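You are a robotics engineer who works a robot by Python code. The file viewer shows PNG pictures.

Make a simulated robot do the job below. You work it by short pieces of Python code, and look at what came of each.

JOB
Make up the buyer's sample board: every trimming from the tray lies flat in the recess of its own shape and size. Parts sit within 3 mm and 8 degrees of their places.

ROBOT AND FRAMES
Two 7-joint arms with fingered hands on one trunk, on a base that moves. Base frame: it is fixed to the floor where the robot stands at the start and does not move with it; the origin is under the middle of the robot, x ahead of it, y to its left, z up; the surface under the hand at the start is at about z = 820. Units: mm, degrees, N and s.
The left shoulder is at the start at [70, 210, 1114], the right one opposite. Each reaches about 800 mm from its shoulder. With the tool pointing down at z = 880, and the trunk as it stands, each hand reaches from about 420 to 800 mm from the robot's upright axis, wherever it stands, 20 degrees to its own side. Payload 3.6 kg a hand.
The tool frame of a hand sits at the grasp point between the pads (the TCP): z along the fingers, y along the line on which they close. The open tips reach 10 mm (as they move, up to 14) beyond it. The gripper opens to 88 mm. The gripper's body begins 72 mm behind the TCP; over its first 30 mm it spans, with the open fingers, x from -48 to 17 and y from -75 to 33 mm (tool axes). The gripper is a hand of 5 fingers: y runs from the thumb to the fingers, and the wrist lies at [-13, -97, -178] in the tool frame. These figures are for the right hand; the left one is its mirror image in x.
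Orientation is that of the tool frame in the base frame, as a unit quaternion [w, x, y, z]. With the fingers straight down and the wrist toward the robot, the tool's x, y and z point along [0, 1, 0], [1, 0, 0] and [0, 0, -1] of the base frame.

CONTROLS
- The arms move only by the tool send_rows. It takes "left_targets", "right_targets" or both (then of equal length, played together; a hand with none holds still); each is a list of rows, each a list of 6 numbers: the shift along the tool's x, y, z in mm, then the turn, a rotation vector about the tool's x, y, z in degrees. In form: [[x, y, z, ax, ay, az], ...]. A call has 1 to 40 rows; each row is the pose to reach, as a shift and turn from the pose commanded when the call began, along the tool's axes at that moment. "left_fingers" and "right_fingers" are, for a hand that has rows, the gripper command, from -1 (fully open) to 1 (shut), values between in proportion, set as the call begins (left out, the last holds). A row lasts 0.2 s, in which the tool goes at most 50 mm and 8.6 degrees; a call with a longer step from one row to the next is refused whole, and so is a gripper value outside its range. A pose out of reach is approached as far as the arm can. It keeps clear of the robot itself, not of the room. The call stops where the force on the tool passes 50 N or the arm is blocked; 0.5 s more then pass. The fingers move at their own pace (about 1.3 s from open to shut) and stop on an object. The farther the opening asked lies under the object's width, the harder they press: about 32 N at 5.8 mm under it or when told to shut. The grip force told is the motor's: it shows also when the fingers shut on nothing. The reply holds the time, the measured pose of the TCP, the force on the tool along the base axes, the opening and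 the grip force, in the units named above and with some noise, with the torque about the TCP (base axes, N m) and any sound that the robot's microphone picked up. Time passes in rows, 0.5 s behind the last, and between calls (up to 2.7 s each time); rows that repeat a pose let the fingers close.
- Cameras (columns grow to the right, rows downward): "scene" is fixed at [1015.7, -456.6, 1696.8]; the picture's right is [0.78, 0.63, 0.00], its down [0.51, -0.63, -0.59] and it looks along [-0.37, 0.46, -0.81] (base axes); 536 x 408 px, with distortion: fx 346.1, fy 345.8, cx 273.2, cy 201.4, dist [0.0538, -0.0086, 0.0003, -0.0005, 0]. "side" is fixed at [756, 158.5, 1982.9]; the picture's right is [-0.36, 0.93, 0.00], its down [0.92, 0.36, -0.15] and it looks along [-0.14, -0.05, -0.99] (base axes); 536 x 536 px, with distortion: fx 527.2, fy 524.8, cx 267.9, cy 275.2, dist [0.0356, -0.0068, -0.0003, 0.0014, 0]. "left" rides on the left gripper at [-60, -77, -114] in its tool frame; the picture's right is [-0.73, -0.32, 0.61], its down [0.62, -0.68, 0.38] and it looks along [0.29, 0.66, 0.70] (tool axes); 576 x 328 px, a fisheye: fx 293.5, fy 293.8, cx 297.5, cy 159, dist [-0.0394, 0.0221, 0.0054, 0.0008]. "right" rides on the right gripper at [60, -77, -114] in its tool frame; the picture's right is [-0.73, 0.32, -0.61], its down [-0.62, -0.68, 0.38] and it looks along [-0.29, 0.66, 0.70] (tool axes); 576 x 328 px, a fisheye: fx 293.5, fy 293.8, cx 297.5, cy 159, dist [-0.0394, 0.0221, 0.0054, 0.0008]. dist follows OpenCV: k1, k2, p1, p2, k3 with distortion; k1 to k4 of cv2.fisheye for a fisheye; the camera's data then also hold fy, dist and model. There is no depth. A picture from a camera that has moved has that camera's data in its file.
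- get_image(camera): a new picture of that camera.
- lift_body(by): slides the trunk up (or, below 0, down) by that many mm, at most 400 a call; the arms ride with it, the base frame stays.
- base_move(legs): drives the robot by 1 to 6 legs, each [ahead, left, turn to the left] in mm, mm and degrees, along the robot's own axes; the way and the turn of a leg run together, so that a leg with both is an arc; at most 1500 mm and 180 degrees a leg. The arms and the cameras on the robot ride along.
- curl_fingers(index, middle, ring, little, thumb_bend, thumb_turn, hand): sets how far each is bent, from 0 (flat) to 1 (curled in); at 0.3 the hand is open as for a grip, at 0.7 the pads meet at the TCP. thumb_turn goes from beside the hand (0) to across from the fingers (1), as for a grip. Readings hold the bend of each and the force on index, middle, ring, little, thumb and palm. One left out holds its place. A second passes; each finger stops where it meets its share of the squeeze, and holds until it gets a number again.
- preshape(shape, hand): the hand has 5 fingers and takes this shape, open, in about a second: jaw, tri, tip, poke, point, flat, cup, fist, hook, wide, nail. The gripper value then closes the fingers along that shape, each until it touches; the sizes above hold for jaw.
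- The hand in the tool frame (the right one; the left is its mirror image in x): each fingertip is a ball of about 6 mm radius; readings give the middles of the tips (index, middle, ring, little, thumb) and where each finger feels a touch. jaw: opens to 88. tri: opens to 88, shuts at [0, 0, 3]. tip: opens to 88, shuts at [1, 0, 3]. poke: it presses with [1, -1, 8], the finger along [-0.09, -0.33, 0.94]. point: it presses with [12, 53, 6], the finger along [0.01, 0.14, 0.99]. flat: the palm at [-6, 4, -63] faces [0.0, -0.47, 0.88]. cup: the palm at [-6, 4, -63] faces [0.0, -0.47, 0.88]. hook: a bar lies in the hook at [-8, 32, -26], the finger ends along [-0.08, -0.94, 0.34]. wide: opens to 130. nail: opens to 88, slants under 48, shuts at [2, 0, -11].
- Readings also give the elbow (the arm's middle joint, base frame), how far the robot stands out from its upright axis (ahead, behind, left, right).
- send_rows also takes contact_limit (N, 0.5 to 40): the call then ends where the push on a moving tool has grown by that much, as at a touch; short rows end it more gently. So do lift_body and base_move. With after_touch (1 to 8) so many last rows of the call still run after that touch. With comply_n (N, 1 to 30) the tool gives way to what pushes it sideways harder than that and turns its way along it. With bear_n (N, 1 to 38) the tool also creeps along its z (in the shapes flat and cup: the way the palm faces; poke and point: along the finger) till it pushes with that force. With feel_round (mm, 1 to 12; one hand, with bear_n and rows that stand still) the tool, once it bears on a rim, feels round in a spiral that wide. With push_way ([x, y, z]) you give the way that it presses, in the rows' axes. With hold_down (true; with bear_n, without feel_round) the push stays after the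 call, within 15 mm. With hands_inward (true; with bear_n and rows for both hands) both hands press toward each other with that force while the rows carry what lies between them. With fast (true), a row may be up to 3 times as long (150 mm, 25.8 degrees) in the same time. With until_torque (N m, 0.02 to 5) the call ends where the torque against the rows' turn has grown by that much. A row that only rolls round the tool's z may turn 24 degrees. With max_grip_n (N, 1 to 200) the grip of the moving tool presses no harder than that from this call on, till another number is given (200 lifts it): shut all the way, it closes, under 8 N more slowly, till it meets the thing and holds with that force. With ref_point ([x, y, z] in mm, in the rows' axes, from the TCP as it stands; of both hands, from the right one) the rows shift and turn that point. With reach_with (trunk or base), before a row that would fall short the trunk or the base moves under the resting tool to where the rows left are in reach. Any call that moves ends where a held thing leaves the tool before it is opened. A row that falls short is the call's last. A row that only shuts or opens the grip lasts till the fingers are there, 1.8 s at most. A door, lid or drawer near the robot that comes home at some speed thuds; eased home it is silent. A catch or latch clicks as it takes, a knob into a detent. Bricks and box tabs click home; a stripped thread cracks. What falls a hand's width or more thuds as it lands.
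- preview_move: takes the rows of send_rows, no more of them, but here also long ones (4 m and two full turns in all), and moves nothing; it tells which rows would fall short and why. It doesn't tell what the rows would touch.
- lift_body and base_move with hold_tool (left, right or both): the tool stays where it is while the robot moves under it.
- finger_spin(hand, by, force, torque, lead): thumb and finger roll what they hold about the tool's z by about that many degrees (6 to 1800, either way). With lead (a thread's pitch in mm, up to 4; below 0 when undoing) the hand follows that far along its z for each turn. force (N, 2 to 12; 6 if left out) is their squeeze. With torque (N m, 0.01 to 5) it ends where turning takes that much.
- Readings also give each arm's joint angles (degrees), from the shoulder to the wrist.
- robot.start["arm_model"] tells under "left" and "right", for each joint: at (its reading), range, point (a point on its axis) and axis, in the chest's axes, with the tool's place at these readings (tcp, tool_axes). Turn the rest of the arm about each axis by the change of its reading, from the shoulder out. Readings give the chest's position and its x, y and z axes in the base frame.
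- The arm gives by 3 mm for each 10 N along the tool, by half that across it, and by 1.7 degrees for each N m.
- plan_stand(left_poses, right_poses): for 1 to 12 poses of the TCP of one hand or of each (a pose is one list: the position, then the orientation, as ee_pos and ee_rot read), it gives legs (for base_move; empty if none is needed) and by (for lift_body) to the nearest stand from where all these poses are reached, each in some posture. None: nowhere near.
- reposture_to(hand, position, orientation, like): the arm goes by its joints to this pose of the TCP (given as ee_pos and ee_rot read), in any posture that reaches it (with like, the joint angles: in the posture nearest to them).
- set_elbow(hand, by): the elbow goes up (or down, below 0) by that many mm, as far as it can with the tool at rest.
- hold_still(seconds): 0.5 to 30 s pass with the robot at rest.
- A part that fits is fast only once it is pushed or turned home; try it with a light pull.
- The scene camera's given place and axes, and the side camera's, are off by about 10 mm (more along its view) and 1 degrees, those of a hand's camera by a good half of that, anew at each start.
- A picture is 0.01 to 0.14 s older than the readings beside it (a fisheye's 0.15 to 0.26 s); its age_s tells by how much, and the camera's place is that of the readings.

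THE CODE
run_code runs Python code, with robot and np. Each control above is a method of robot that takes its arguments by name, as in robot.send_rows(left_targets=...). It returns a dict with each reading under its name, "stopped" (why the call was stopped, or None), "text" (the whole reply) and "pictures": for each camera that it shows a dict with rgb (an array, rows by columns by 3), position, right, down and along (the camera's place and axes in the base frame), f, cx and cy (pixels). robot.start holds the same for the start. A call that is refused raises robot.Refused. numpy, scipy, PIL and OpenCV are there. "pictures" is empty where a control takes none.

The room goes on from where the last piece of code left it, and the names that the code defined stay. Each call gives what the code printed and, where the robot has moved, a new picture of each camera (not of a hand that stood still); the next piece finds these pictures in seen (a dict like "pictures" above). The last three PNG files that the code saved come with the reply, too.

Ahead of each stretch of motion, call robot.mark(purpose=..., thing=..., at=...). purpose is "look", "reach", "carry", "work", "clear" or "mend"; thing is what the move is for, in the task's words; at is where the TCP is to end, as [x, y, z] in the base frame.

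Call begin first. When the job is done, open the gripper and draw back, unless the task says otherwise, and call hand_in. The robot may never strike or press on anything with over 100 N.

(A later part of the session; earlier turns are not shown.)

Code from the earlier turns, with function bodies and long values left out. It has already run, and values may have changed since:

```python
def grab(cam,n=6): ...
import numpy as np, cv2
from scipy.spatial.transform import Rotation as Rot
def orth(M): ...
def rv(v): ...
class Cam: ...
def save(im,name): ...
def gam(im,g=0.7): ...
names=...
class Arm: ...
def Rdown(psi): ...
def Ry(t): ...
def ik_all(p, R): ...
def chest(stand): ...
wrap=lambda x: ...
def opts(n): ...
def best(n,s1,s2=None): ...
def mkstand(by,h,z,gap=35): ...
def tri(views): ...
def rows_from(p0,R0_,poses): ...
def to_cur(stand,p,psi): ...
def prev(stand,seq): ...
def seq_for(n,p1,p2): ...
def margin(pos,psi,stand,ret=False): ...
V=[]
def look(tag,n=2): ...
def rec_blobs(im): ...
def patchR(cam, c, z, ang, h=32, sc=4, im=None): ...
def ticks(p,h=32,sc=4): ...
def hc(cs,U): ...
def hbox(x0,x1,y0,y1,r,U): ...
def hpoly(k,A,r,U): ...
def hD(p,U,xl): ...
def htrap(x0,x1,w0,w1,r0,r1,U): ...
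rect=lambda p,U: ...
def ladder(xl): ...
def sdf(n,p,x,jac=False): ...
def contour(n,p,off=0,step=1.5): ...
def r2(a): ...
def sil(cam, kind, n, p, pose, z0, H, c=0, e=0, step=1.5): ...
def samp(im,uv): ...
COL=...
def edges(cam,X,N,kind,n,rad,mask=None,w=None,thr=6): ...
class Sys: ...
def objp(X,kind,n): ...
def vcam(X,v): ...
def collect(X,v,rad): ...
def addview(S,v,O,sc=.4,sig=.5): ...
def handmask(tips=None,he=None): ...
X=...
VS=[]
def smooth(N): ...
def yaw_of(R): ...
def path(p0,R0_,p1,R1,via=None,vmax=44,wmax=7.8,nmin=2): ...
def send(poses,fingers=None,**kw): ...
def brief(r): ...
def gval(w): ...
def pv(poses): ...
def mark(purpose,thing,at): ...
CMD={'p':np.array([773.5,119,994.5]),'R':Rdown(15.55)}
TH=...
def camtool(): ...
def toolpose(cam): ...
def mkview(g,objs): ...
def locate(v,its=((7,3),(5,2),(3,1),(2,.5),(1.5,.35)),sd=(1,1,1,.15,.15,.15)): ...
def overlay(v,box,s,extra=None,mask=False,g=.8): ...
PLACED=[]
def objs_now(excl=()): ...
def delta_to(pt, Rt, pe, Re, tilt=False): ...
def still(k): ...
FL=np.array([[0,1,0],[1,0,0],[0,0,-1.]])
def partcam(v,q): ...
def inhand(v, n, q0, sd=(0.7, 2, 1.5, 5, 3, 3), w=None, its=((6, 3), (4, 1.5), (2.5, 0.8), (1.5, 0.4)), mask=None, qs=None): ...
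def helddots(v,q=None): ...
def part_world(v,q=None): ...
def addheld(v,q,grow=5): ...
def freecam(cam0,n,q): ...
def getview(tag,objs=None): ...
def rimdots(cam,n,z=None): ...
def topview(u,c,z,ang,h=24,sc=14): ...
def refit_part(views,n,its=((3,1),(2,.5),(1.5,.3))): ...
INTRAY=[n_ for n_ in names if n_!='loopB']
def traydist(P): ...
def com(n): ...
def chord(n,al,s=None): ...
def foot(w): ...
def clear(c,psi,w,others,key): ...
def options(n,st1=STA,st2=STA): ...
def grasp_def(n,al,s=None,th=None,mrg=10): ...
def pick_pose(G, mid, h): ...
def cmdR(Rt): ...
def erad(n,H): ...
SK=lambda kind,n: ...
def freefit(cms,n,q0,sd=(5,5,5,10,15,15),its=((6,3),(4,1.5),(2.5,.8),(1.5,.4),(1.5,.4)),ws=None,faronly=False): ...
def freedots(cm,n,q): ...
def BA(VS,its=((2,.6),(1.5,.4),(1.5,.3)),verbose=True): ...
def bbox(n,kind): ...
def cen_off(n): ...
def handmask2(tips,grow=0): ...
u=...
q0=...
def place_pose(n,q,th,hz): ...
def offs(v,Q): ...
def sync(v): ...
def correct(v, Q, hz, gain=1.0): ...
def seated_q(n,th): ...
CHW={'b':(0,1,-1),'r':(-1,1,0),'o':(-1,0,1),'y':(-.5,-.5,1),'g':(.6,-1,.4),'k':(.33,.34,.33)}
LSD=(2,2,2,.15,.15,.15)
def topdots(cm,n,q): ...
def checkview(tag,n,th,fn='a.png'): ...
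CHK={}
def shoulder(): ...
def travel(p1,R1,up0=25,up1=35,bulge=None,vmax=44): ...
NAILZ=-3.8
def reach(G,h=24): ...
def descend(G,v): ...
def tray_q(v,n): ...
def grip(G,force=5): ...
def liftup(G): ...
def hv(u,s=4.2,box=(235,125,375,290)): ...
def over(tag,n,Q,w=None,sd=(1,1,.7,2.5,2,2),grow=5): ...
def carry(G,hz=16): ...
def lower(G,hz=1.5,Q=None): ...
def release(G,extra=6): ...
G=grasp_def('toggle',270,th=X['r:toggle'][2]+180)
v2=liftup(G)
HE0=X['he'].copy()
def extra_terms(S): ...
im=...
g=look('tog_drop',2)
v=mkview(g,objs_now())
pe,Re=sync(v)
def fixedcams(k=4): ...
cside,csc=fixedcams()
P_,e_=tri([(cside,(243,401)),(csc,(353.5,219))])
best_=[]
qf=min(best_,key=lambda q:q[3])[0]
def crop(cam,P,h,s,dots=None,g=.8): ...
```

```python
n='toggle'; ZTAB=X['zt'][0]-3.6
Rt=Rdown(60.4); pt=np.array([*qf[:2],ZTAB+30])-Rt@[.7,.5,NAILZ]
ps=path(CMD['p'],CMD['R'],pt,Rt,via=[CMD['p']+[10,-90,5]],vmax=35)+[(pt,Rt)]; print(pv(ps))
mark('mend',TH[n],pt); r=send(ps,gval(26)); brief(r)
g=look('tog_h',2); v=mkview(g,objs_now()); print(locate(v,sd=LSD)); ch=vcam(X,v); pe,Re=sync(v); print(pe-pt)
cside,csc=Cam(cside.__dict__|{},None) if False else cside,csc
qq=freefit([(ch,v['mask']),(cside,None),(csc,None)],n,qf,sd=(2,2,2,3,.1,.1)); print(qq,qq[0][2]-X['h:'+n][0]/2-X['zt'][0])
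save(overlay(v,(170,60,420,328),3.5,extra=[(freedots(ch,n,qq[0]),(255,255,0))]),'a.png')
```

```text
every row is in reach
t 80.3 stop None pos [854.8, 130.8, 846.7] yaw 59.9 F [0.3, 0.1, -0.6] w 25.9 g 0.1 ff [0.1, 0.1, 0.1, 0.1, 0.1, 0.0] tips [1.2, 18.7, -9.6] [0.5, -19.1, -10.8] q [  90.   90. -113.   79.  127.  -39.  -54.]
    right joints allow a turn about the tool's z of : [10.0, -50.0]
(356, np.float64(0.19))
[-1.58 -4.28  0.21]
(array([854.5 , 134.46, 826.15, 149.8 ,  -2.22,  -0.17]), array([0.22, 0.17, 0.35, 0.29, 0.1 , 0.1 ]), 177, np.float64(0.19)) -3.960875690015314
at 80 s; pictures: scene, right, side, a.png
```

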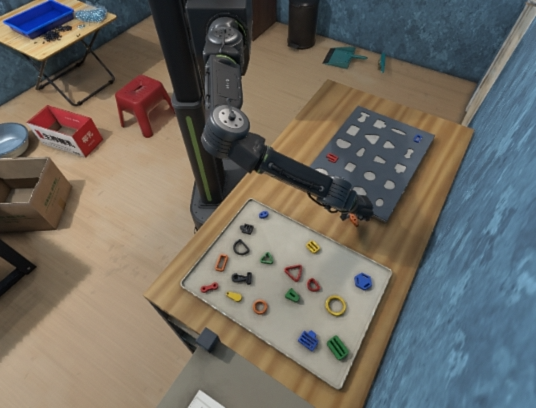

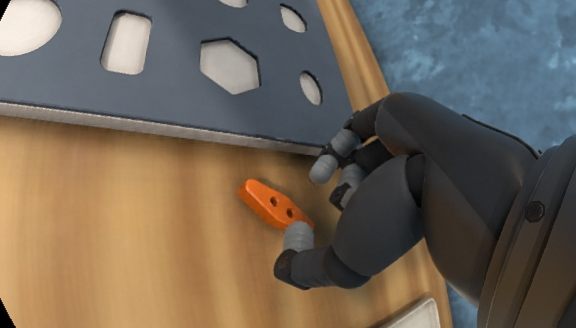

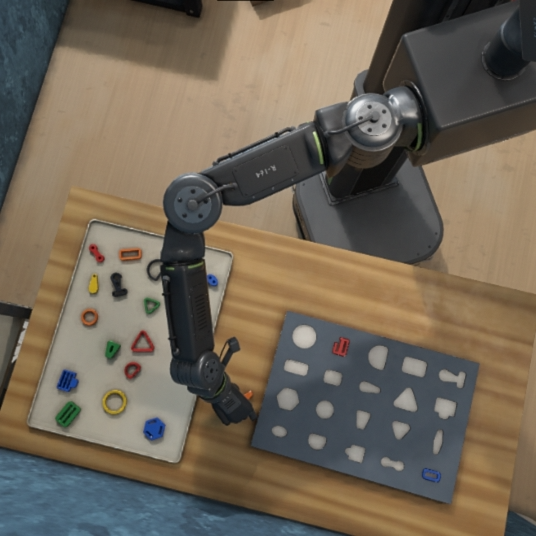

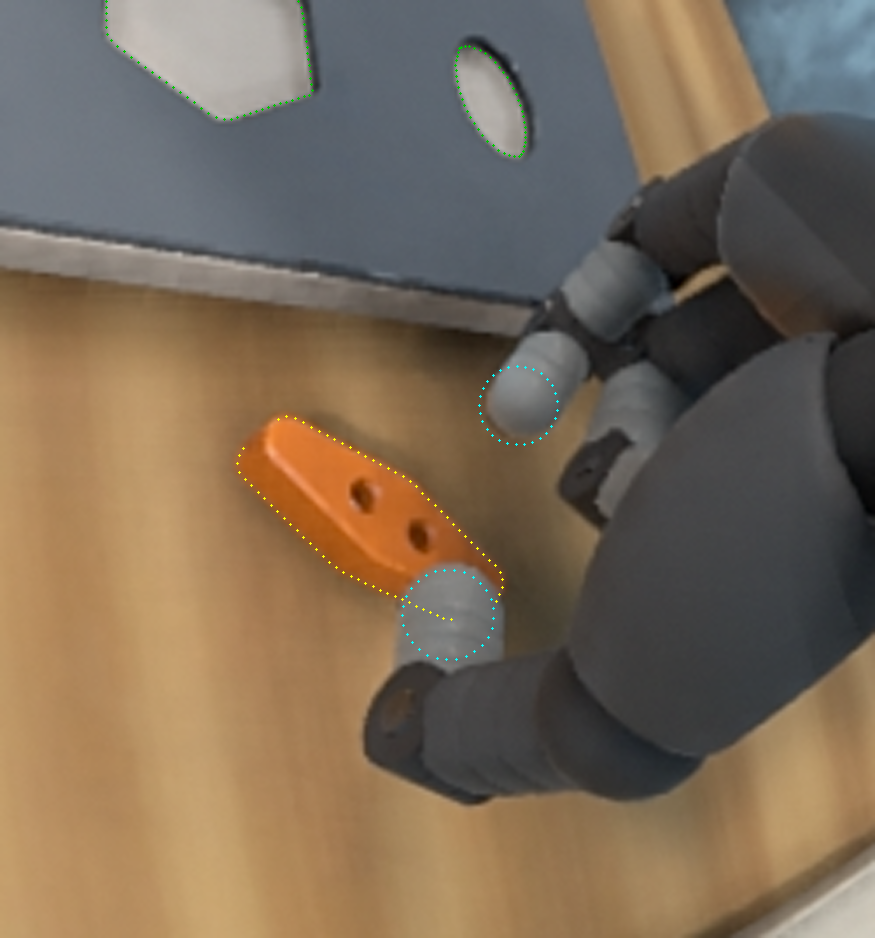

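```python
qf=qq[0]; ZTAB=qf[2]-X['h:'+n][0]/2
Rt=Rdown(qf[3]-90); pt=np.array([*qf[:2],ZTAB+.8])-Rt@[1.2,-.3,NAILZ]; p1,R1=delta_to(pt,Rt,pe,Re)
mark('mend',TH[n],pt)
r=send(path(CMD['p'],CMD['R'],p1,R1,via=[[*p1[:2],p1[2]+14]],vmax=12)); brief(r)
r=send(still(4),bear_n=2); brief(r)
def peek(tag,Q,sd=(1.5,1.5,1,6,6,6),w=None):
    g=look(tag+str(len(V)),2); v=mkview(g,objs_now()); v['held']=n; addheld(v,Q,6); locate(v,sd=LSD); sync(v)
    q=inhand(v,n,Q,sd=sd,mask=v['hmask'],w=w); print('inhand',q[0],q[2:]); return v
v0=peek('tog_t',np.array([0,1.2,10.5,90,0,0]))
if max(r['right_finger forces'])>.4:
    r=send(still(1),1.0,bear_n=2,max_grip_n=3); brief(r); v1=peek('tog_c',v0['q'])
    r=send([(CMD['p']+[0,0,z],CMD['R']) for z in (6,14,22,22)]); brief(r); v2=peek('tog_l',v1['q'])
    save(np.hstack([hv(u,3.4) for u in (v0,v1,v2)]),'a.png')
```

```text
t 81.5 stop None pos [858.1, 136.6, 818.5] yaw 59.9 F [-0.9, 0.5, 0.0] w 25.9 g 0.0 ff [0.0, 0.0, 0.1, 0.0, 0.1, 0.1] tips [1.2, 18.7, -9.6] [0.5, -19.1, -10.8] q [  85.   87. -115.   76.  134.  -35.  -60.]
    right joints allow a turn about the tool's z of : [10.0, -50.0]
t 82.7 stop None pos [856.8, 135.1, 815.0] yaw 59.7 F [1.3, -0.5, 1.8] w 26.0 g 0.1 ff [2.4, 0.1, 0.0, 0.1, 0.0, 0.1] tips [1.2, 19.3, -10.8] [0.5, -19.1, -10.8] q [  85.   87. -115.   75.  135.  -34.  -61.]
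    left_mean force : [0.07, -0.08, 0.15]
    right_mean force : [0.07, -0.21, 0.77]
    right_touch : [[3.3, 16.1, -3.6], None, None, None, None]
    right joints allow a turn about the tool's z of : [10.0, -50.0]
inhand [-0.28  1.83 10.96 89.77 -1.42  2.56] (58, np.float64(0.17))
t 83.5 stop None pos [857.8, 136.1, 815.8] yaw 59.9 F [1.4, 1.0, 3.0] w 15.1 g 3.0 ff [4.7, 0.0, 0.1, 0.0, 1.2, 0.0] tips [1.7, 12.6, -10.4] [1.9, -14.5, -10.3] q [  85.   87. -115.   75.  135.  -34.  -61.]
    right_touch : [[4.2, 8.0, -5.3], None, None, None, [2.1, -9.6, -11.2]]
    right joints allow a turn about the tool's z of : [10.0, -50.0]
inhand [-0.24  1.41 11.14 88.4  -1.84  2.92] (42, np.float64(0.11))
t 84.6 stop None pos [856.6, 135.7, 837.1] yaw 59.7 F [-0.1, -0.1, 0.1] w 13.2 g 3.0 ff [2.8, 0.0, 0.1, 0.0, 2.8, 0.1] tips [1.6, 10.8, -11.4] [1.7, -14.8, -12.1] q [  87.   89. -113.   78.  129.  -37.  -55.]
    right_touch : [[2.2, 8.1, -12.0], None, None, None, [2.1, -10.0, -12.3]]
    right joints allow a turn about the tool's z of : [10.0, -50.0]
inhand [-0.77  1.27 11.26 87.76 -1.68  5.09] (43, np.float64(0.17))
at 85 s; pictures: scene, right, side, a.png
```

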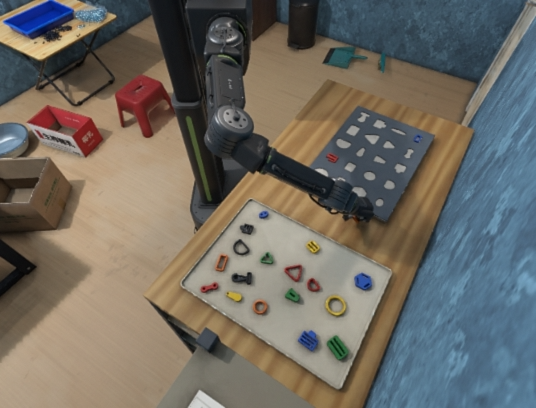

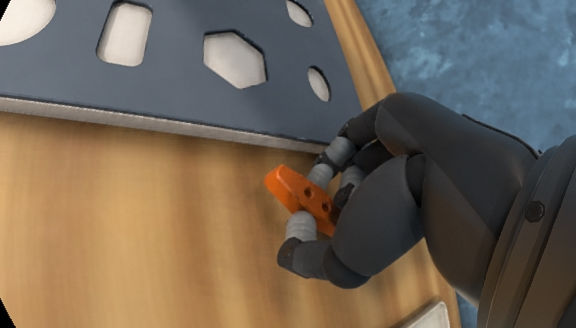

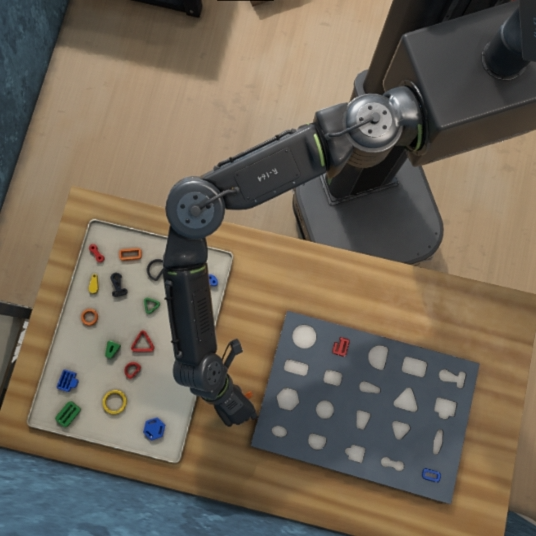

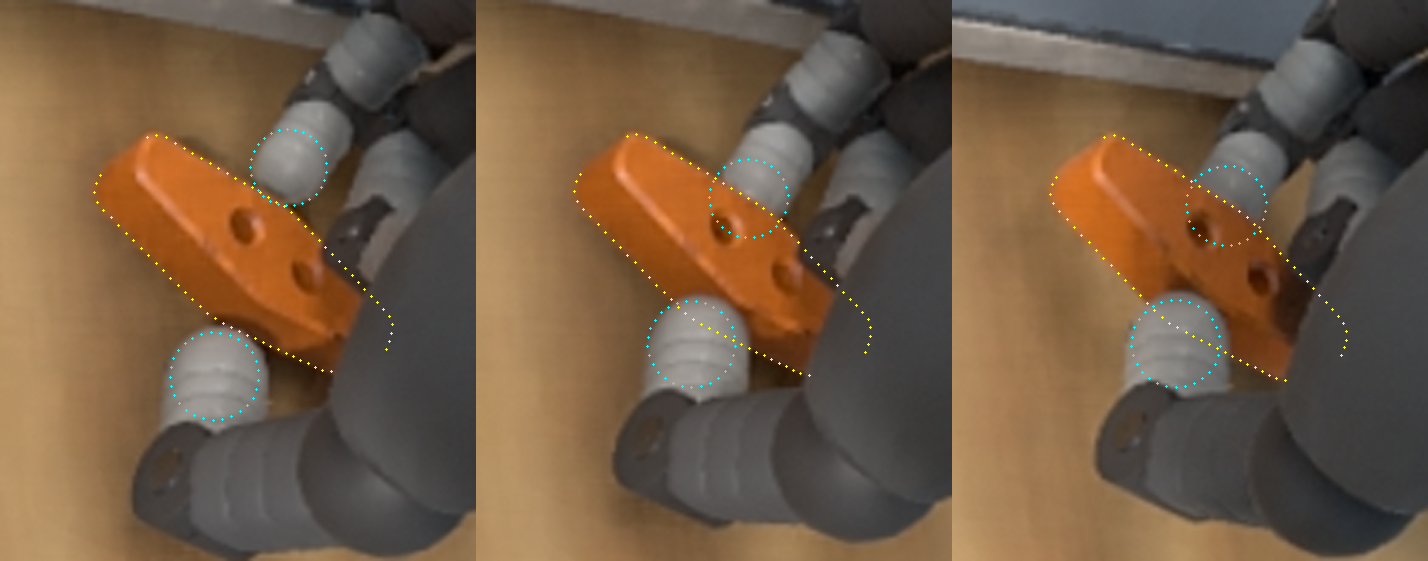

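```python
G['Q']=v2['q']; pt,Rt=place_pose(n,G['Q'],X['r:toggle'][2]+180,9); print(pt,yaw_of(Rt),CMD['p'])
p0_,R0_=CMD['p'].copy(),CMD['R'].copy(); w_=Rot.from_matrix(R0_.T@Rt).as_rotvec(degrees=True); ims=[]; vv=v2
mark('carry',TH[n],pt)
for f in (.25,.6):
    p1=p0_+(pt-p0_)*f; p1[2]=pt[2]; R1=R0_@rv(w_*f)
    r=send(path(CMD['p'],CMD['R'],p1,R1,via=[[*CMD['p'][:2],pt[2]+1]],vmax=32)); brief(r)
    if r['stopped']: break
    prevq=vv['q']; vv=peek('tog_s',prevq,w=CHW['o']); ims.append(hv(vv,3.8))
    if np.abs(vv['q']-prevq)[:3].max()>1.2: break
save(np.hstack(ims),'a.png')
```

```text
[789.31 540.63 841.01] 97.65837767144309 [855.84 133.68 835.3 ]
t 86.3 stop None pos [842.1, 237.6, 842.2] yaw 69.0 F [-0.1, -1.0, 0.4] w 13.2 g 3.0 ff [2.6, 0.0, 0.0, 0.1, 2.7, 0.0] tips [1.6, 10.8, -11.4] [1.7, -14.8, -12.1] q [  87.   80. -110.   84.  120.  -36.  -46.]
    right_touch : [[1.8, 6.6, -11.3], None, None, None, [2.8, -9.8, -11.0]]
    right joints allow a turn about the tool's z of : [10.0, -60.0]
inhand [-0.91  1.35 11.38 87.87 -1.02  5.76] (42, np.float64(0.14))
t 89.0 stop None pos [817.7, 381.6, 841.0] yaw 82.3 F [0.7, -0.5, -0.5] w 13.1 g 3.4 ff [2.3, 0.0, 0.0, 0.1, 2.4, 0.1] tips [1.6, 10.8, -11.4] [1.7, -14.8, -12.1] q [  88.   62. -112.   80.  120.  -36.  -44.]
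    right_touch : [[1.2, 7.0, -9.3], None, None, None, [0.8, -9.7, -10.7]]
    right joints allow a turn about the tool's z of : [10.0, -50.0]
inhand [-1.21 -0.34 11.48 86.27 -0.54  4.18] (37, np.float64(0.11))
at 89 s; pictures: scene, right, side, a.png
```

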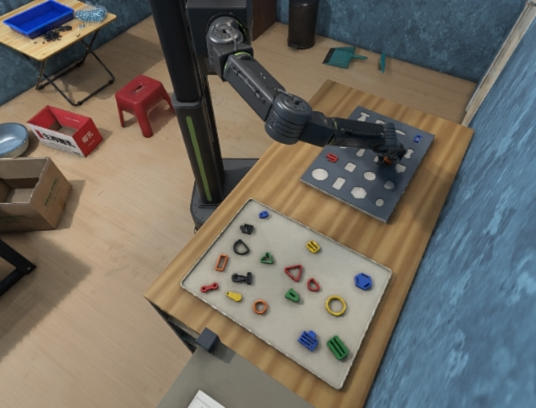

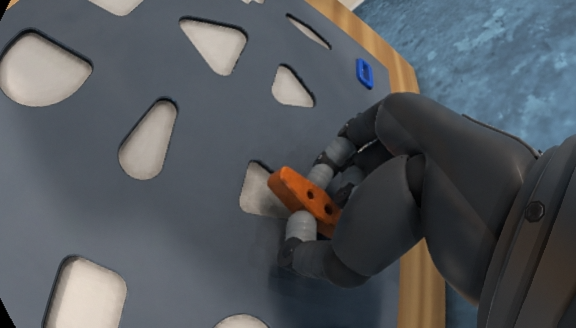

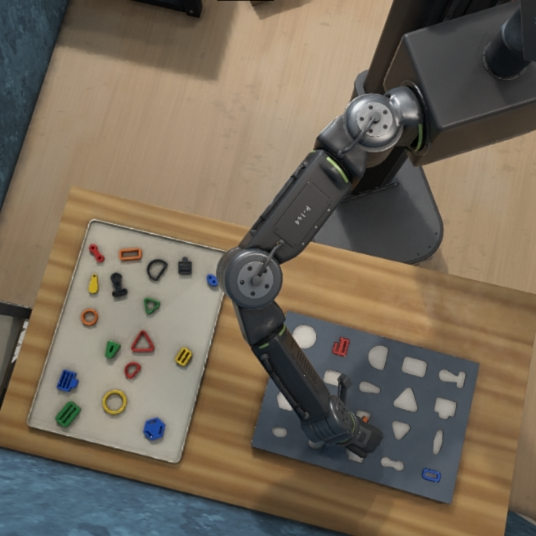

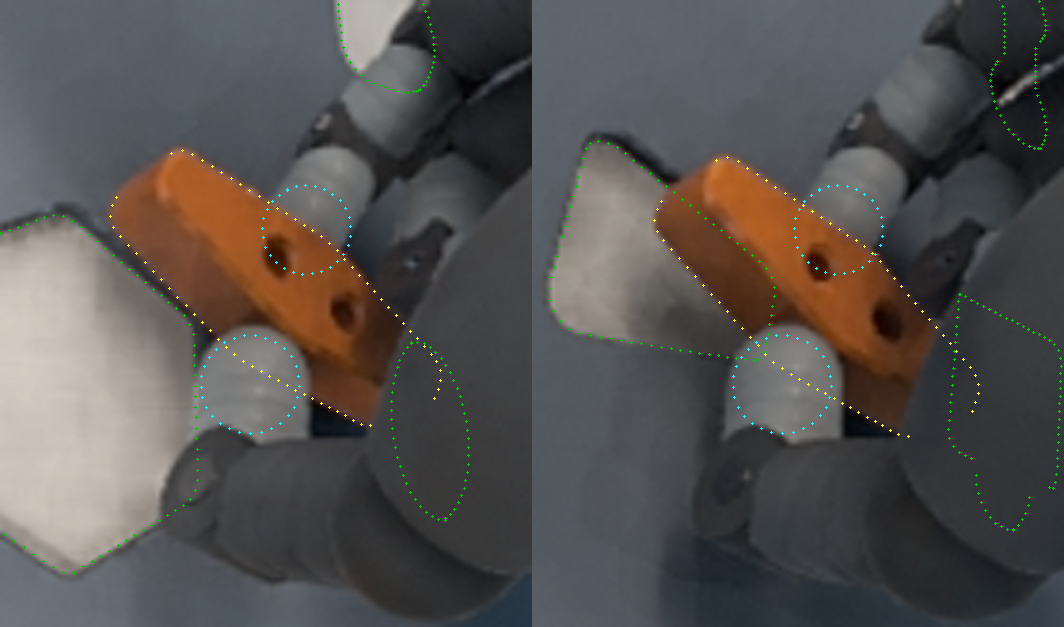

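```python
Q=vv['q'].copy(); Q[1]-=1; pt,Rt=place_pose(n,Q,X['r:toggle'][2]+180,7)
mark('carry',TH[n],pt)
r=send(path(CMD['p'],CMD['R'],pt,Rt,vmax=40),max_grip_n=1.5); brief(r)
if not r['stopped']:
    v=over('tog_ph',n,Q,sd=(1.5,4,1,5,5,5)); G['vp']=v
    save(hv(v,5),'a.png')
```

```text
t 90.9 stop None pos [788.2, 543.0, 840.3] yaw 98.5 F [-0.3, -0.9, -0.6] w 11.3 g 1.6 ff [1.5, 0.0, 0.0, 0.1, 1.5, 0.1] tips [1.5, 10.5, -9.1] [2.2, -14.9, -11.7] q [  82.   35. -103.   57.  126.  -45.  -55.]
    right_touch : [[2.5, 6.0, -10.8], None, None, None, [0.7, -10.0, -11.3]]
    right joints allow a turn about the tool's z of : [20.0, -20.0]
loc (352, np.float64(0.33)) inhand [-1.93 -0.29 11.13 86.64 -1.29  3.42] (34, np.float64(0.14)) offset (x,y,height,turn) [ 1.16 -2.08  6.99 -0.12]
at 91 s; pictures: scene, right, side, a.png
```

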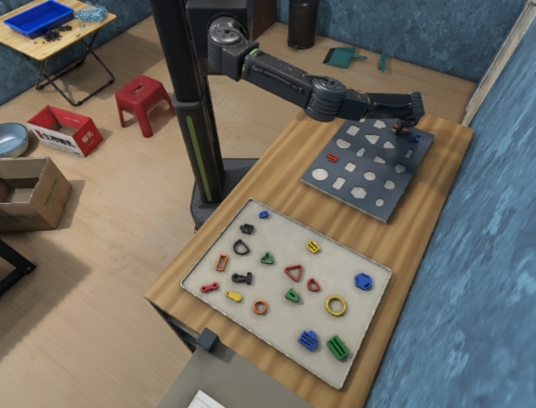

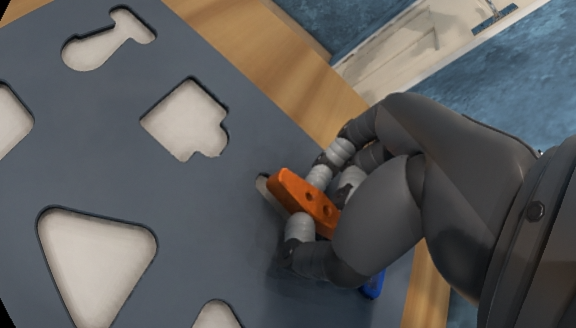

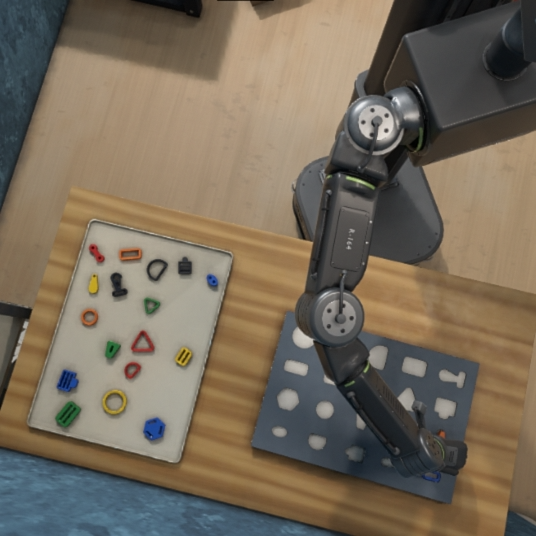

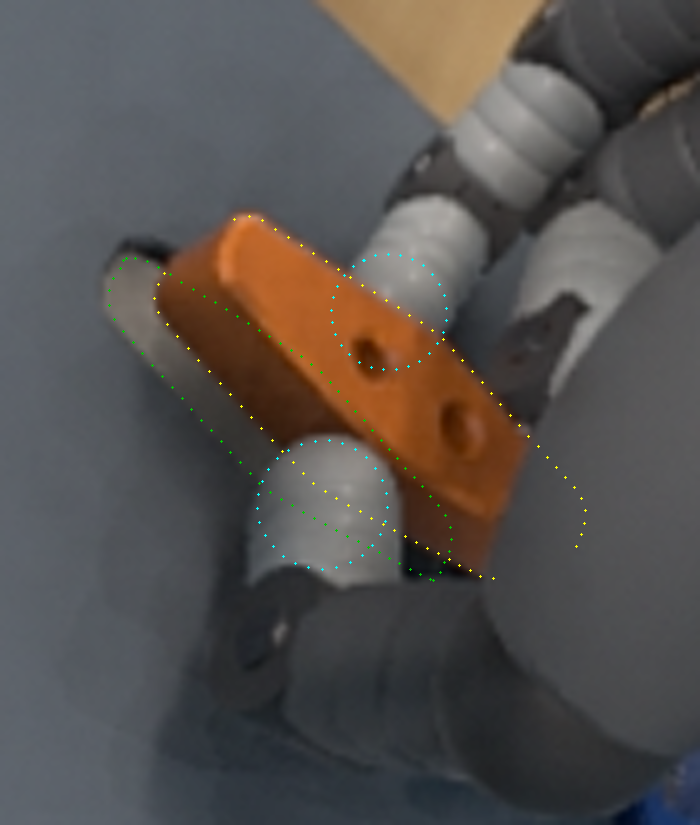

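```python
VS.append(v); G['th']=X['r:toggle'][2]+180
v=lower(G,2.2); save(hv(v,5),'a.png')
```

```text
t 91.7 stop None pos [786.9, 544.9, 835.5] yaw 98.4 F [0.0, -1.2, 0.0] w 11.3 g 1.2 ff [1.6, 0.1, 0.0, 0.0, 1.5, 0.1] tips [1.5, 10.5, -9.1] [2.2, -14.9, -11.7] q [  82.   34. -103.   56.  126.  -45.  -55.]
    right_touch : [[1.2, 6.8, -9.5], None, None, None, [1.1, -9.7, -11.5]]
    right joints allow a turn about the tool's z of : [20.0, -20.0]
loc (317, np.float64(0.33)) inhand [-1.99 -0.33 11.12 86.4  -1.37  3.5 ] (34, np.float64(0.12)) offset (x,y,height,turn) [ 0.59  0.69  2.37 -0.46]
at 92 s; pictures: scene, right, side, a.png
```

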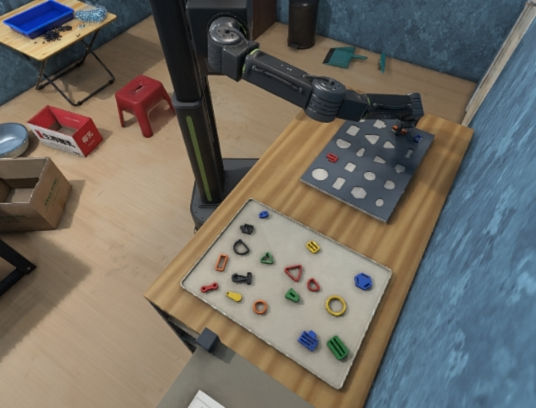

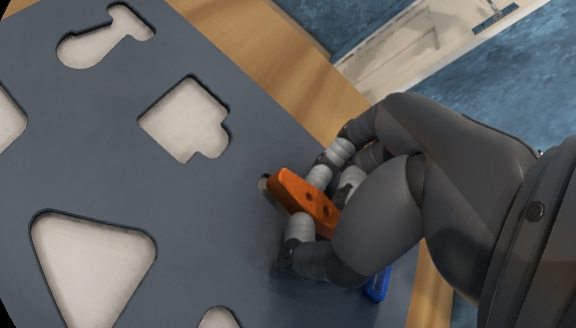

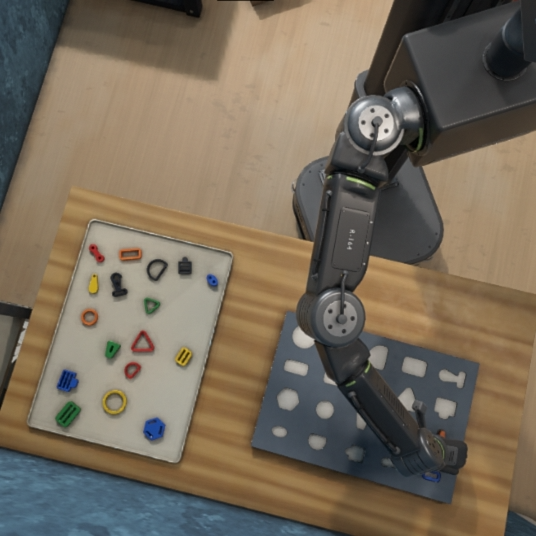

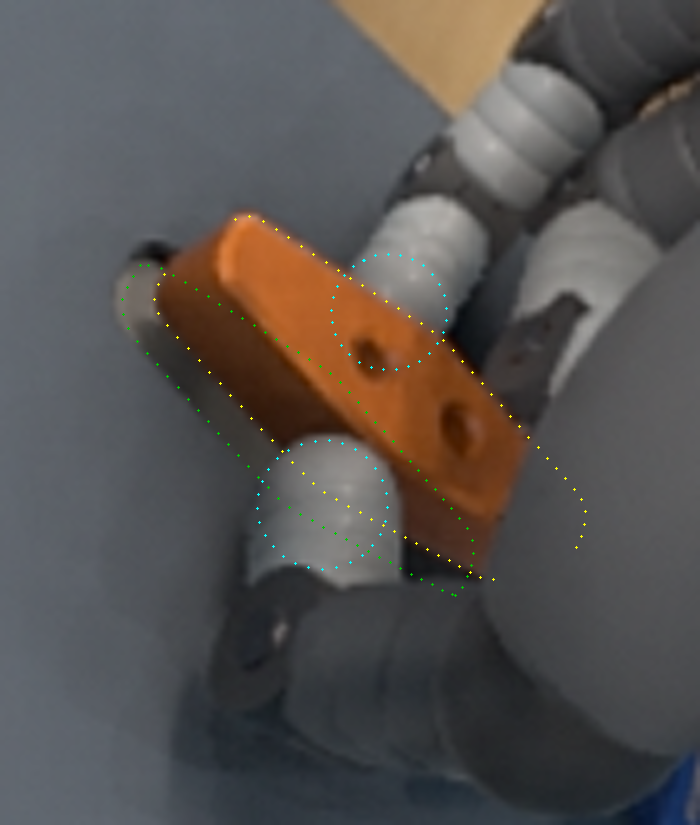

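```python
def sideview(tag):
    gs=grab('side',4); u=dict(gs); u.update(id=tag,cam='side',objs=[('r',k) for k in names if k not in PLACED]); X['v:'+tag]=X['v:side0'].copy(); return u
us=sideview('side2'); cs=vcam(X,us)
def side_off(cs,n,th,w=None):
    q0=seated_q(n,th); qq=freefit([(cs,None)],n,q0,sd=(2,2,.01,4,.01,.01),ws=CHW[COL[n]] if w is None else w,its=((2,1),(1.5,.5),(1.5,.4))); return qq[0]-q0,qq[2:]
print(side_off(cs,'ghook',X['r:ghook'][2]))
u=CHK['ghook']; ch=vcam(X,u); q0=seated_q('ghook',X['r:ghook'][2]); locate(u,sd=LSD); ch=vcam(X,u)
qq=freefit([(ch,u['mask']),(cs,None)],'ghook',q0,sd=(2,2,2,4,.01,.01),ws=CHW['r'],faronly=True,its=((3,1),(2,.5),(1.5,.4))); print(qq[0]-q0,qq[1:])
# recess depth from the dark far walls in the last close view
u=G['vp']; ch=vcam(X,u)
P,N=contour('triL',X['s:triL']); Pw=P@r2(X['r:triL'][2]).T+X['r:triL'][:2]
im=overlay(u,(20,60,250,328),5,extra=[(rimdots(ch,k),(255,0,0)) for k in ('triL','ladderB')])
save(im,'a.png')
```

```text
Traceback (most recent call last):
  File "code66", line 7, in <module>
    print(side_off(cs,'ghook',X['r:ghook'][2]))
          ~~~~~~~~^^^^^^^^^^^^^^^^^^^^^^^^^^^^
  File "code66", line 6, in side_off
    q0=seated_q(n,th); qq=freefit([(cs,None)],n,q0,sd=(2,2,.01,4,.01,.01),ws=CHW[COL[n]] if w is None else w,its=((2,1),(1.5,.5),(1.5,.4))); return qq[0]-q0,qq[2:]
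                          ~~~~~~~^^^^^^^^^^^^^^^^^^^^^^^^^^^^^^^^^^^^^^^^^^^^^^^^^^^^^^^^^^^^^^^^^^^^^^^^^^^^^^^^^^^^^^^^^^^^^^^^^^^^^^^^^^
  File "code49", line 22, in freefit
    r=f(q); J=np.stack([(f(q+np.eye(6)[i]*.02)-r)/.02 for i in range(6)],1); W=1/max(.7,sc_)**2/(1+(r/sc_)**2)
  File "code49", line 20, in f
    def f(q): return np.concatenate([(sdf(n,p,freecam(cm,n,q).hit(uv,z)[:,:2])[0]+c+ins)*s-.1 for cm,uv,z,s,ins in O if len(uv)])
                     ~~~~~~~~~~~~~~^^^^^^^^^^^^^^^^^^^^^^^^^^^^^^^^^^^^^^^^^^^^^^^^^^^^^^^^^^^^^^^^^^^^^^^^^^^^^^^^^^^^^^^^^^^^^^
ValueError: need at least one array to concatenate
at 92 s; pictures: none, as the robot has not moved
```

```python
u=G['vp']; ch=vcam(X,u)
im=overlay(u,(20,60,250,328),5,extra=[(rimdots(ch,k),(255,0,0)) for k in ('triL','ladderB')],g=.6)
save(im,'a.png')
```

```text
at 92 s; pictures: a.png
```

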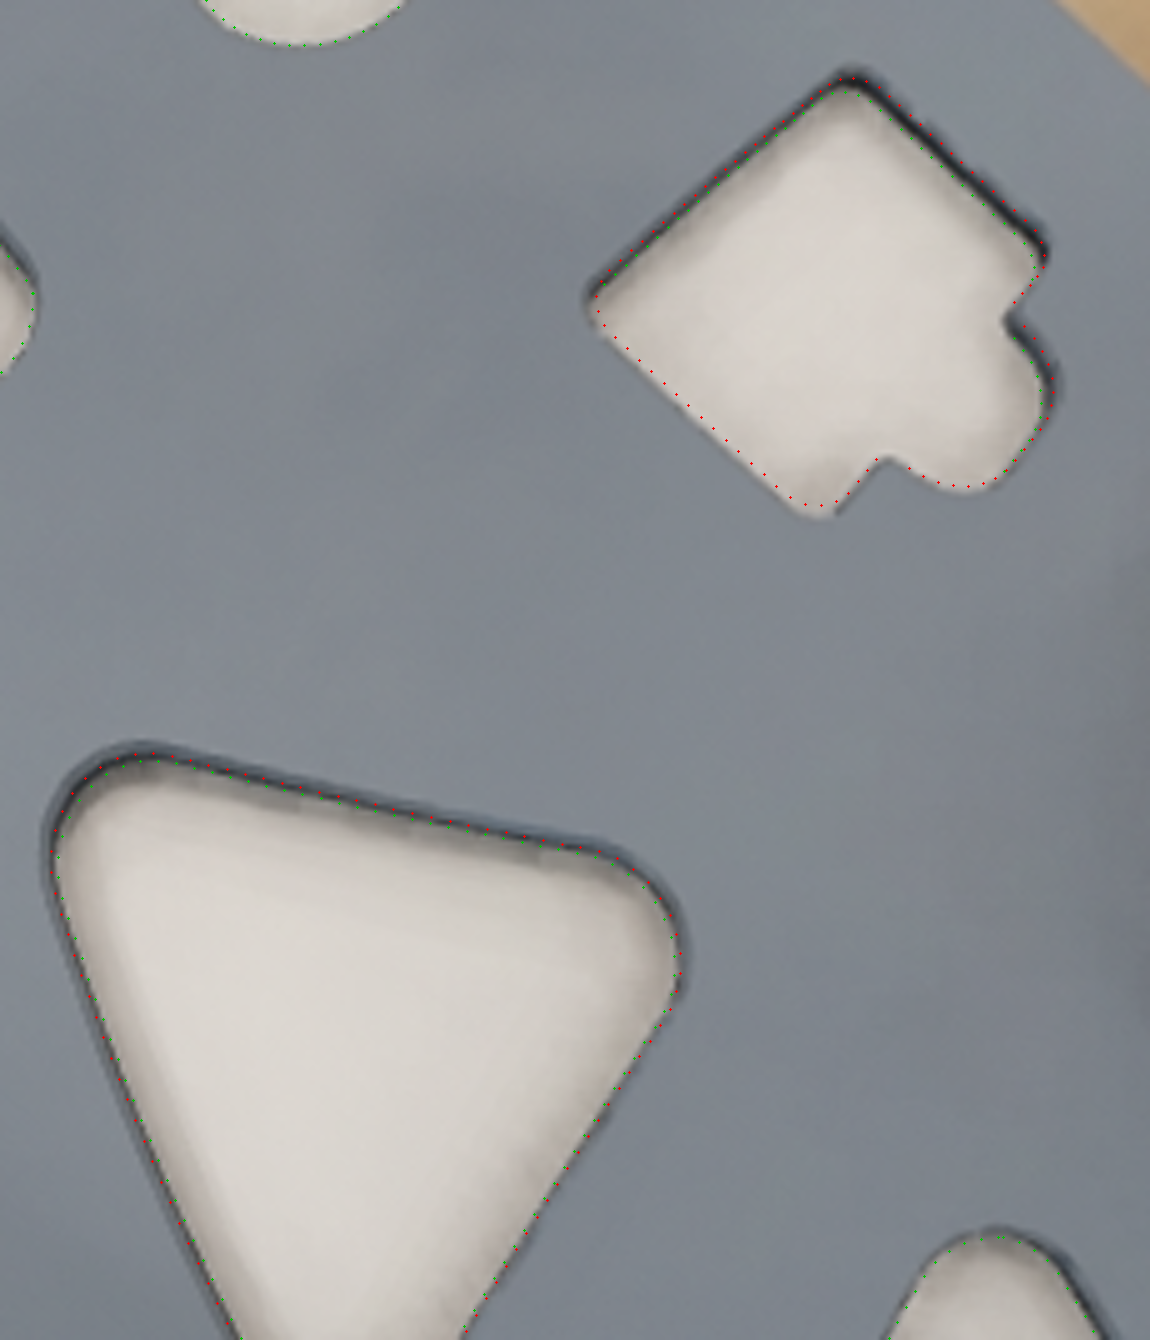

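```python
VS.append(G['vp']); S=BA(VS,its=((2,.5),(1.5,.35),(1.5,.3)))
v=G['vp']; q=inhand(v,n,v['q'],sd=(1,1,.7,2.5,2,2),mask=v['hmask'],w=CHW['o'],its=((2,.8),(1.5,.4))); o=offs(v,v['q']); print(o)
if np.hypot(*o[:2])>.55: v=lower(G,1.8)
o=offs(v,v['q'])
if np.hypot(*o[:2])<.8: v=release(G)
```

```text
[('toggle_t31', 312, 0.16), ('tog_drop', 554, 0.16), ('tog_ph41', 355, 0.12), ('toggle_p42', 327, 0.13)]
he [-1.07  0.16 -3.71 -0.82  0.17  0.36] zb [837.04] D [2.56] zt [823.81] c [0.91] B [5.49]
[ 1.    0.56  2.74 -0.71]
t 92.2 stop None pos [786.0, 544.4, 834.6] yaw 99.4 F [0.2, -0.3, -0.3] w 11.3 g 1.9 ff [1.9, 0.0, 0.0, 0.0, 1.5, 0.0] tips [1.5, 10.5, -9.1] [2.2, -14.9, -11.7] q [  82.   34. -103.   56.  126.  -46.  -56.]
    right_touch : [[2.0, 6.1, -8.6], None, None, None, [1.3, -9.6, -10.7]]
    right joints allow a turn about the tool's z of : [20.0, -20.0]
loc (326, np.float64(0.14)) inhand [-2.08 -0.26 11.16 86.4  -1.42  3.91] (34, np.float64(0.22)) offset (x,y,height,turn) [ 0.01 -0.5   1.4   0.02]
t 95.2 stop None pos [786.3, 543.2, 857.7] yaw 99.4 F [0.1, 0.5, -0.1] w 22.4 g 0.1 ff [0.0, 0.1, 0.0, 0.1, 0.1, 0.0] tips [2.1, 17.5, -10.1] [2.2, -17.8, -11.1] q [  85.   35. -106.   58.  127.  -46.  -55.]
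    right joints allow a turn about the tool's z of : [20.0, -20.0]
if seated: offset [-0.4  -0.54] turn 1.6 (34, np.float64(0.17)) loc (344, np.float64(0.13)) (on the rim it would seem shifted by [0.96 1.7 ] )
at 95 s; pictures: scene, right, side, a.png
```

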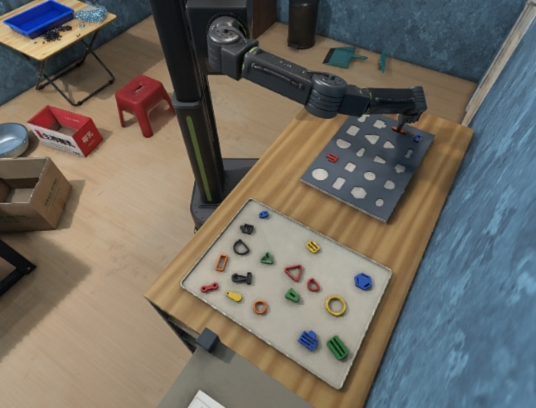

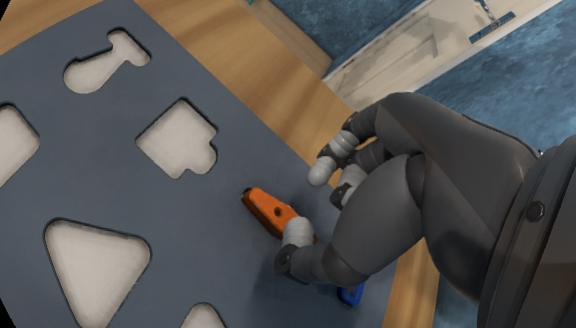

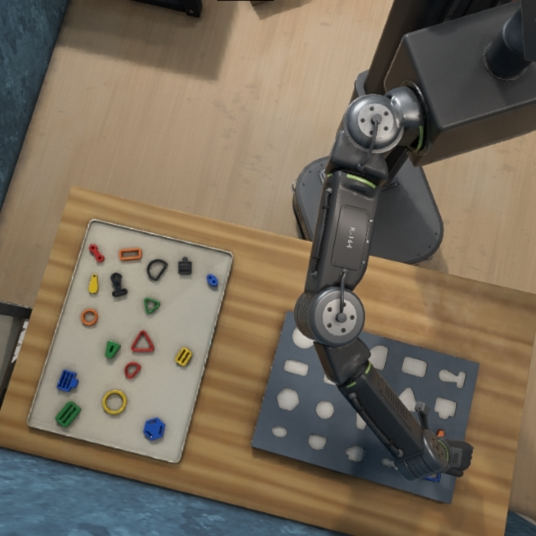

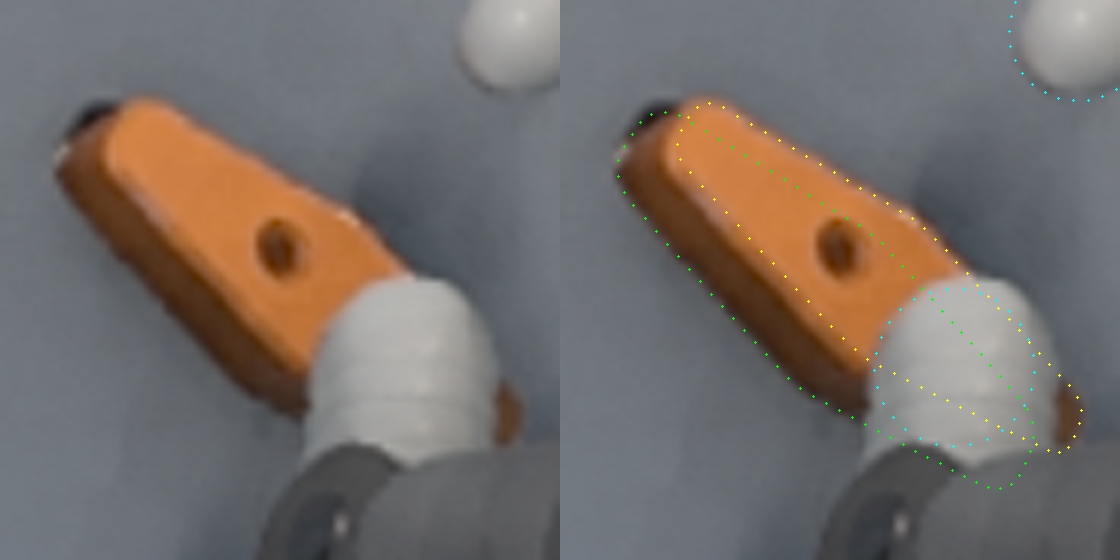

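```python
def grip(G,force=3.5):
    n=G['n']; VS.append(G['vt']); r=send(still(1),1.0,bear_n=2.5,max_grip_n=force); brief(r); print('part width %.1f'%G['w'])
    g=look(n+'_c%d'%len(V),2); INTRAY.remove(n); v=mkview(g,objs_now()); v['held']=n
    BA(VS,its=((1.5,.4),(1.5,.3)),verbose=False); X['v:'+v['id']]=X['v:'+G['vt']['id']].copy()
    q0=tray_q(v,n); addheld(v,q0,8); locate(v,sd=LSD); q0=tray_q(v,n); sync(v)
    q=inhand(v,n,q0,sd=(3,2,1.,6,4,4),mask=v['hmask']); print('before',q0,'\nheld  ',q[0],q[2:],'H',X['h:'+n]); G['vc']=v; return v
def liftup(G,force=2):
    n=G['n']; mark('carry',TH[n],CMD['p']+[0,0,22]); r=send([(CMD['p']+[0,0,z],CMD['R']) for z in (6,14,22,22)],max_grip_n=force); brief(r)
    if r['stopped']: return None
    q0=G['vc']['q']; g=look(n+'_l%d'%len(V),2); v=mkview(g,objs_now()); v['held']=n; addheld(v,q0); locate(v,sd=LSD)
    q=inhand(v,n,q0,sd=(1,1,.7,4,3,3),mask=v['hmask']); print('lifted',q[0],q[2:]); G['vl']=v; G['Q']=q[0]; sync(v); return v
def carry(G,hz=14):
    n=G['n']; pt,Rt=place_pose(n,G['Q'],G['th'],hz); ps=travel(pt,Rt,up0=20,up1=10,vmax=40)
    if ps is None: return None
    mark('carry',TH[n],pt); r=send(ps); brief(r)
    if r['stopped']: return None
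    v=over(n+'_ph',n,G['Q']); VS.append(v); G['vp']=v
    BA(VS,its=((1.5,.35),),verbose=False); inhand(v,n,v['q'],sd=(1,1,.7,2.5,2,2),mask=v['hmask'],w=CHW[COL[n]],its=((1.5,.4),)); return v
def release(G,extra=6):
    n=G['n']
    mark('clear',TH[n],CMD['p']+[0,0,24]); p=CMD['p']
    r=send(still(2)+[(p+[0,0,z],CMD['R']) for z in (5,14,24,24)],gval(G['w']+extra),max_grip_n=200); brief(r)
    PLACED.append(n); v=checkview(n+'_r%d'%len(V),n,G['th']); sync(v); return v
def descend(G,v):
    n=G['n']; pe,Re=sync(v); pt,Rt=pick_pose(G,np.array([1.0,0,G.get('nz',NAILZ)]),0.2); p1,R1=delta_to(pt,Rt,pe,Re)
    mark('reach',TH[n],pt)
    r=send(path(CMD['p'],CMD['R'],p1,R1,via=[[*p1[:2],p1[2]+14]],vmax=12))
    r=send(still(4),bear_n=2.5); brief(r)
    g=look(n+'_t%d'%len(V),2); v=mkview(g,objs_now()); l=locate(v,sd=LSD); pe,Re=sync(v); d=pe-[*pt[:2],X['zt'][0]]
    print('loc',l,'hand off by (ahead,left,z)',FL@Re.T@d,'yaw %.1f'%wrap(yaw_of(Re)-yaw_of(Rt))); G['vt']=v; return v
def regrasp_def(G):
    G.update({k:x for k,x in grasp_def(G['n'],G['al'],G.get('s'),G['th']).items() if k in('cc','w')})
def fresh(G):
    BA(VS,its=((2.5,.6),(1.5,.35)),verbose=False); regrasp_def(G); print('H',X['h:'+G['n']],'w %.1f'%G['w'])
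G=grasp_def('sliderS',0,th=X['r:sliderS'][2],mrg=9); print(G)
v=reach(G)
if v is not None:
    fresh(G); im=overlay(v,(200,110,380,300),3.4); v=descend(G,v); save(np.hstack([im,overlay(v,(200,110,380,300),3.4)]),'a.png')
```

```text
{'n': 'sliderS', 'al': 0, 'cc': array([0., 0.]), 'w': np.float64(34.60000000000049), 'open': np.float64(43.60000000000049), 'th': np.float64(95.43107927815312)}
t 99.3 stop None pos [808.2, -13.8, 846.1] yaw -11.4 F [0.0, 0.7, -0.2] w 41.9 g 0.1 ff [0.0, 0.0, 0.1, 0.0, 0.1, 0.1] tips [1.1, 27.1, -9.9] [1.3, -27.3, -11.8] q [ 106.  116. -122.  102.   49.  -49.   55.]
    right joints allow a turn about the tool's z of : [50.0, -110.0]
loc (206, np.float64(0.19)) [-1.33  1.69 -0.22  0.06 -0.07  0.09] hand off by [-6.58  1.93  0.94]
H [7.88 0.95] w 34.6
t 101.9 stop None pos [816.1, -17.2, 819.2] yaw -11.4 F [0.4, 0.1, 1.8] w 42.7 g 0.1 ff [1.4, 0.1, 0.0, 0.1, 0.9, 0.0] tips [-0.5, 28.1, -11.2] [0.3, -28.5, -10.7] q [ 106.  113. -127.   98.   47.  -44.   58.]
    left_mean force : [0.01, -0.05, -0.02]
    right_mean force : [-0.27, -0.14, 1.59]
    right_touch : [[2.7, 26.0, -3.9], None, None, None, [-2.4, -23.8, -3.9]]
    right joints allow a turn about the tool's z of : [60.0, -20.0]
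loc (183, np.float64(0.13)) hand off by (ahead,left,z) [ 0.2  -0.97 -4.85] yaw 0.0
at 102 s; pictures: scene, right, side, a.png
```

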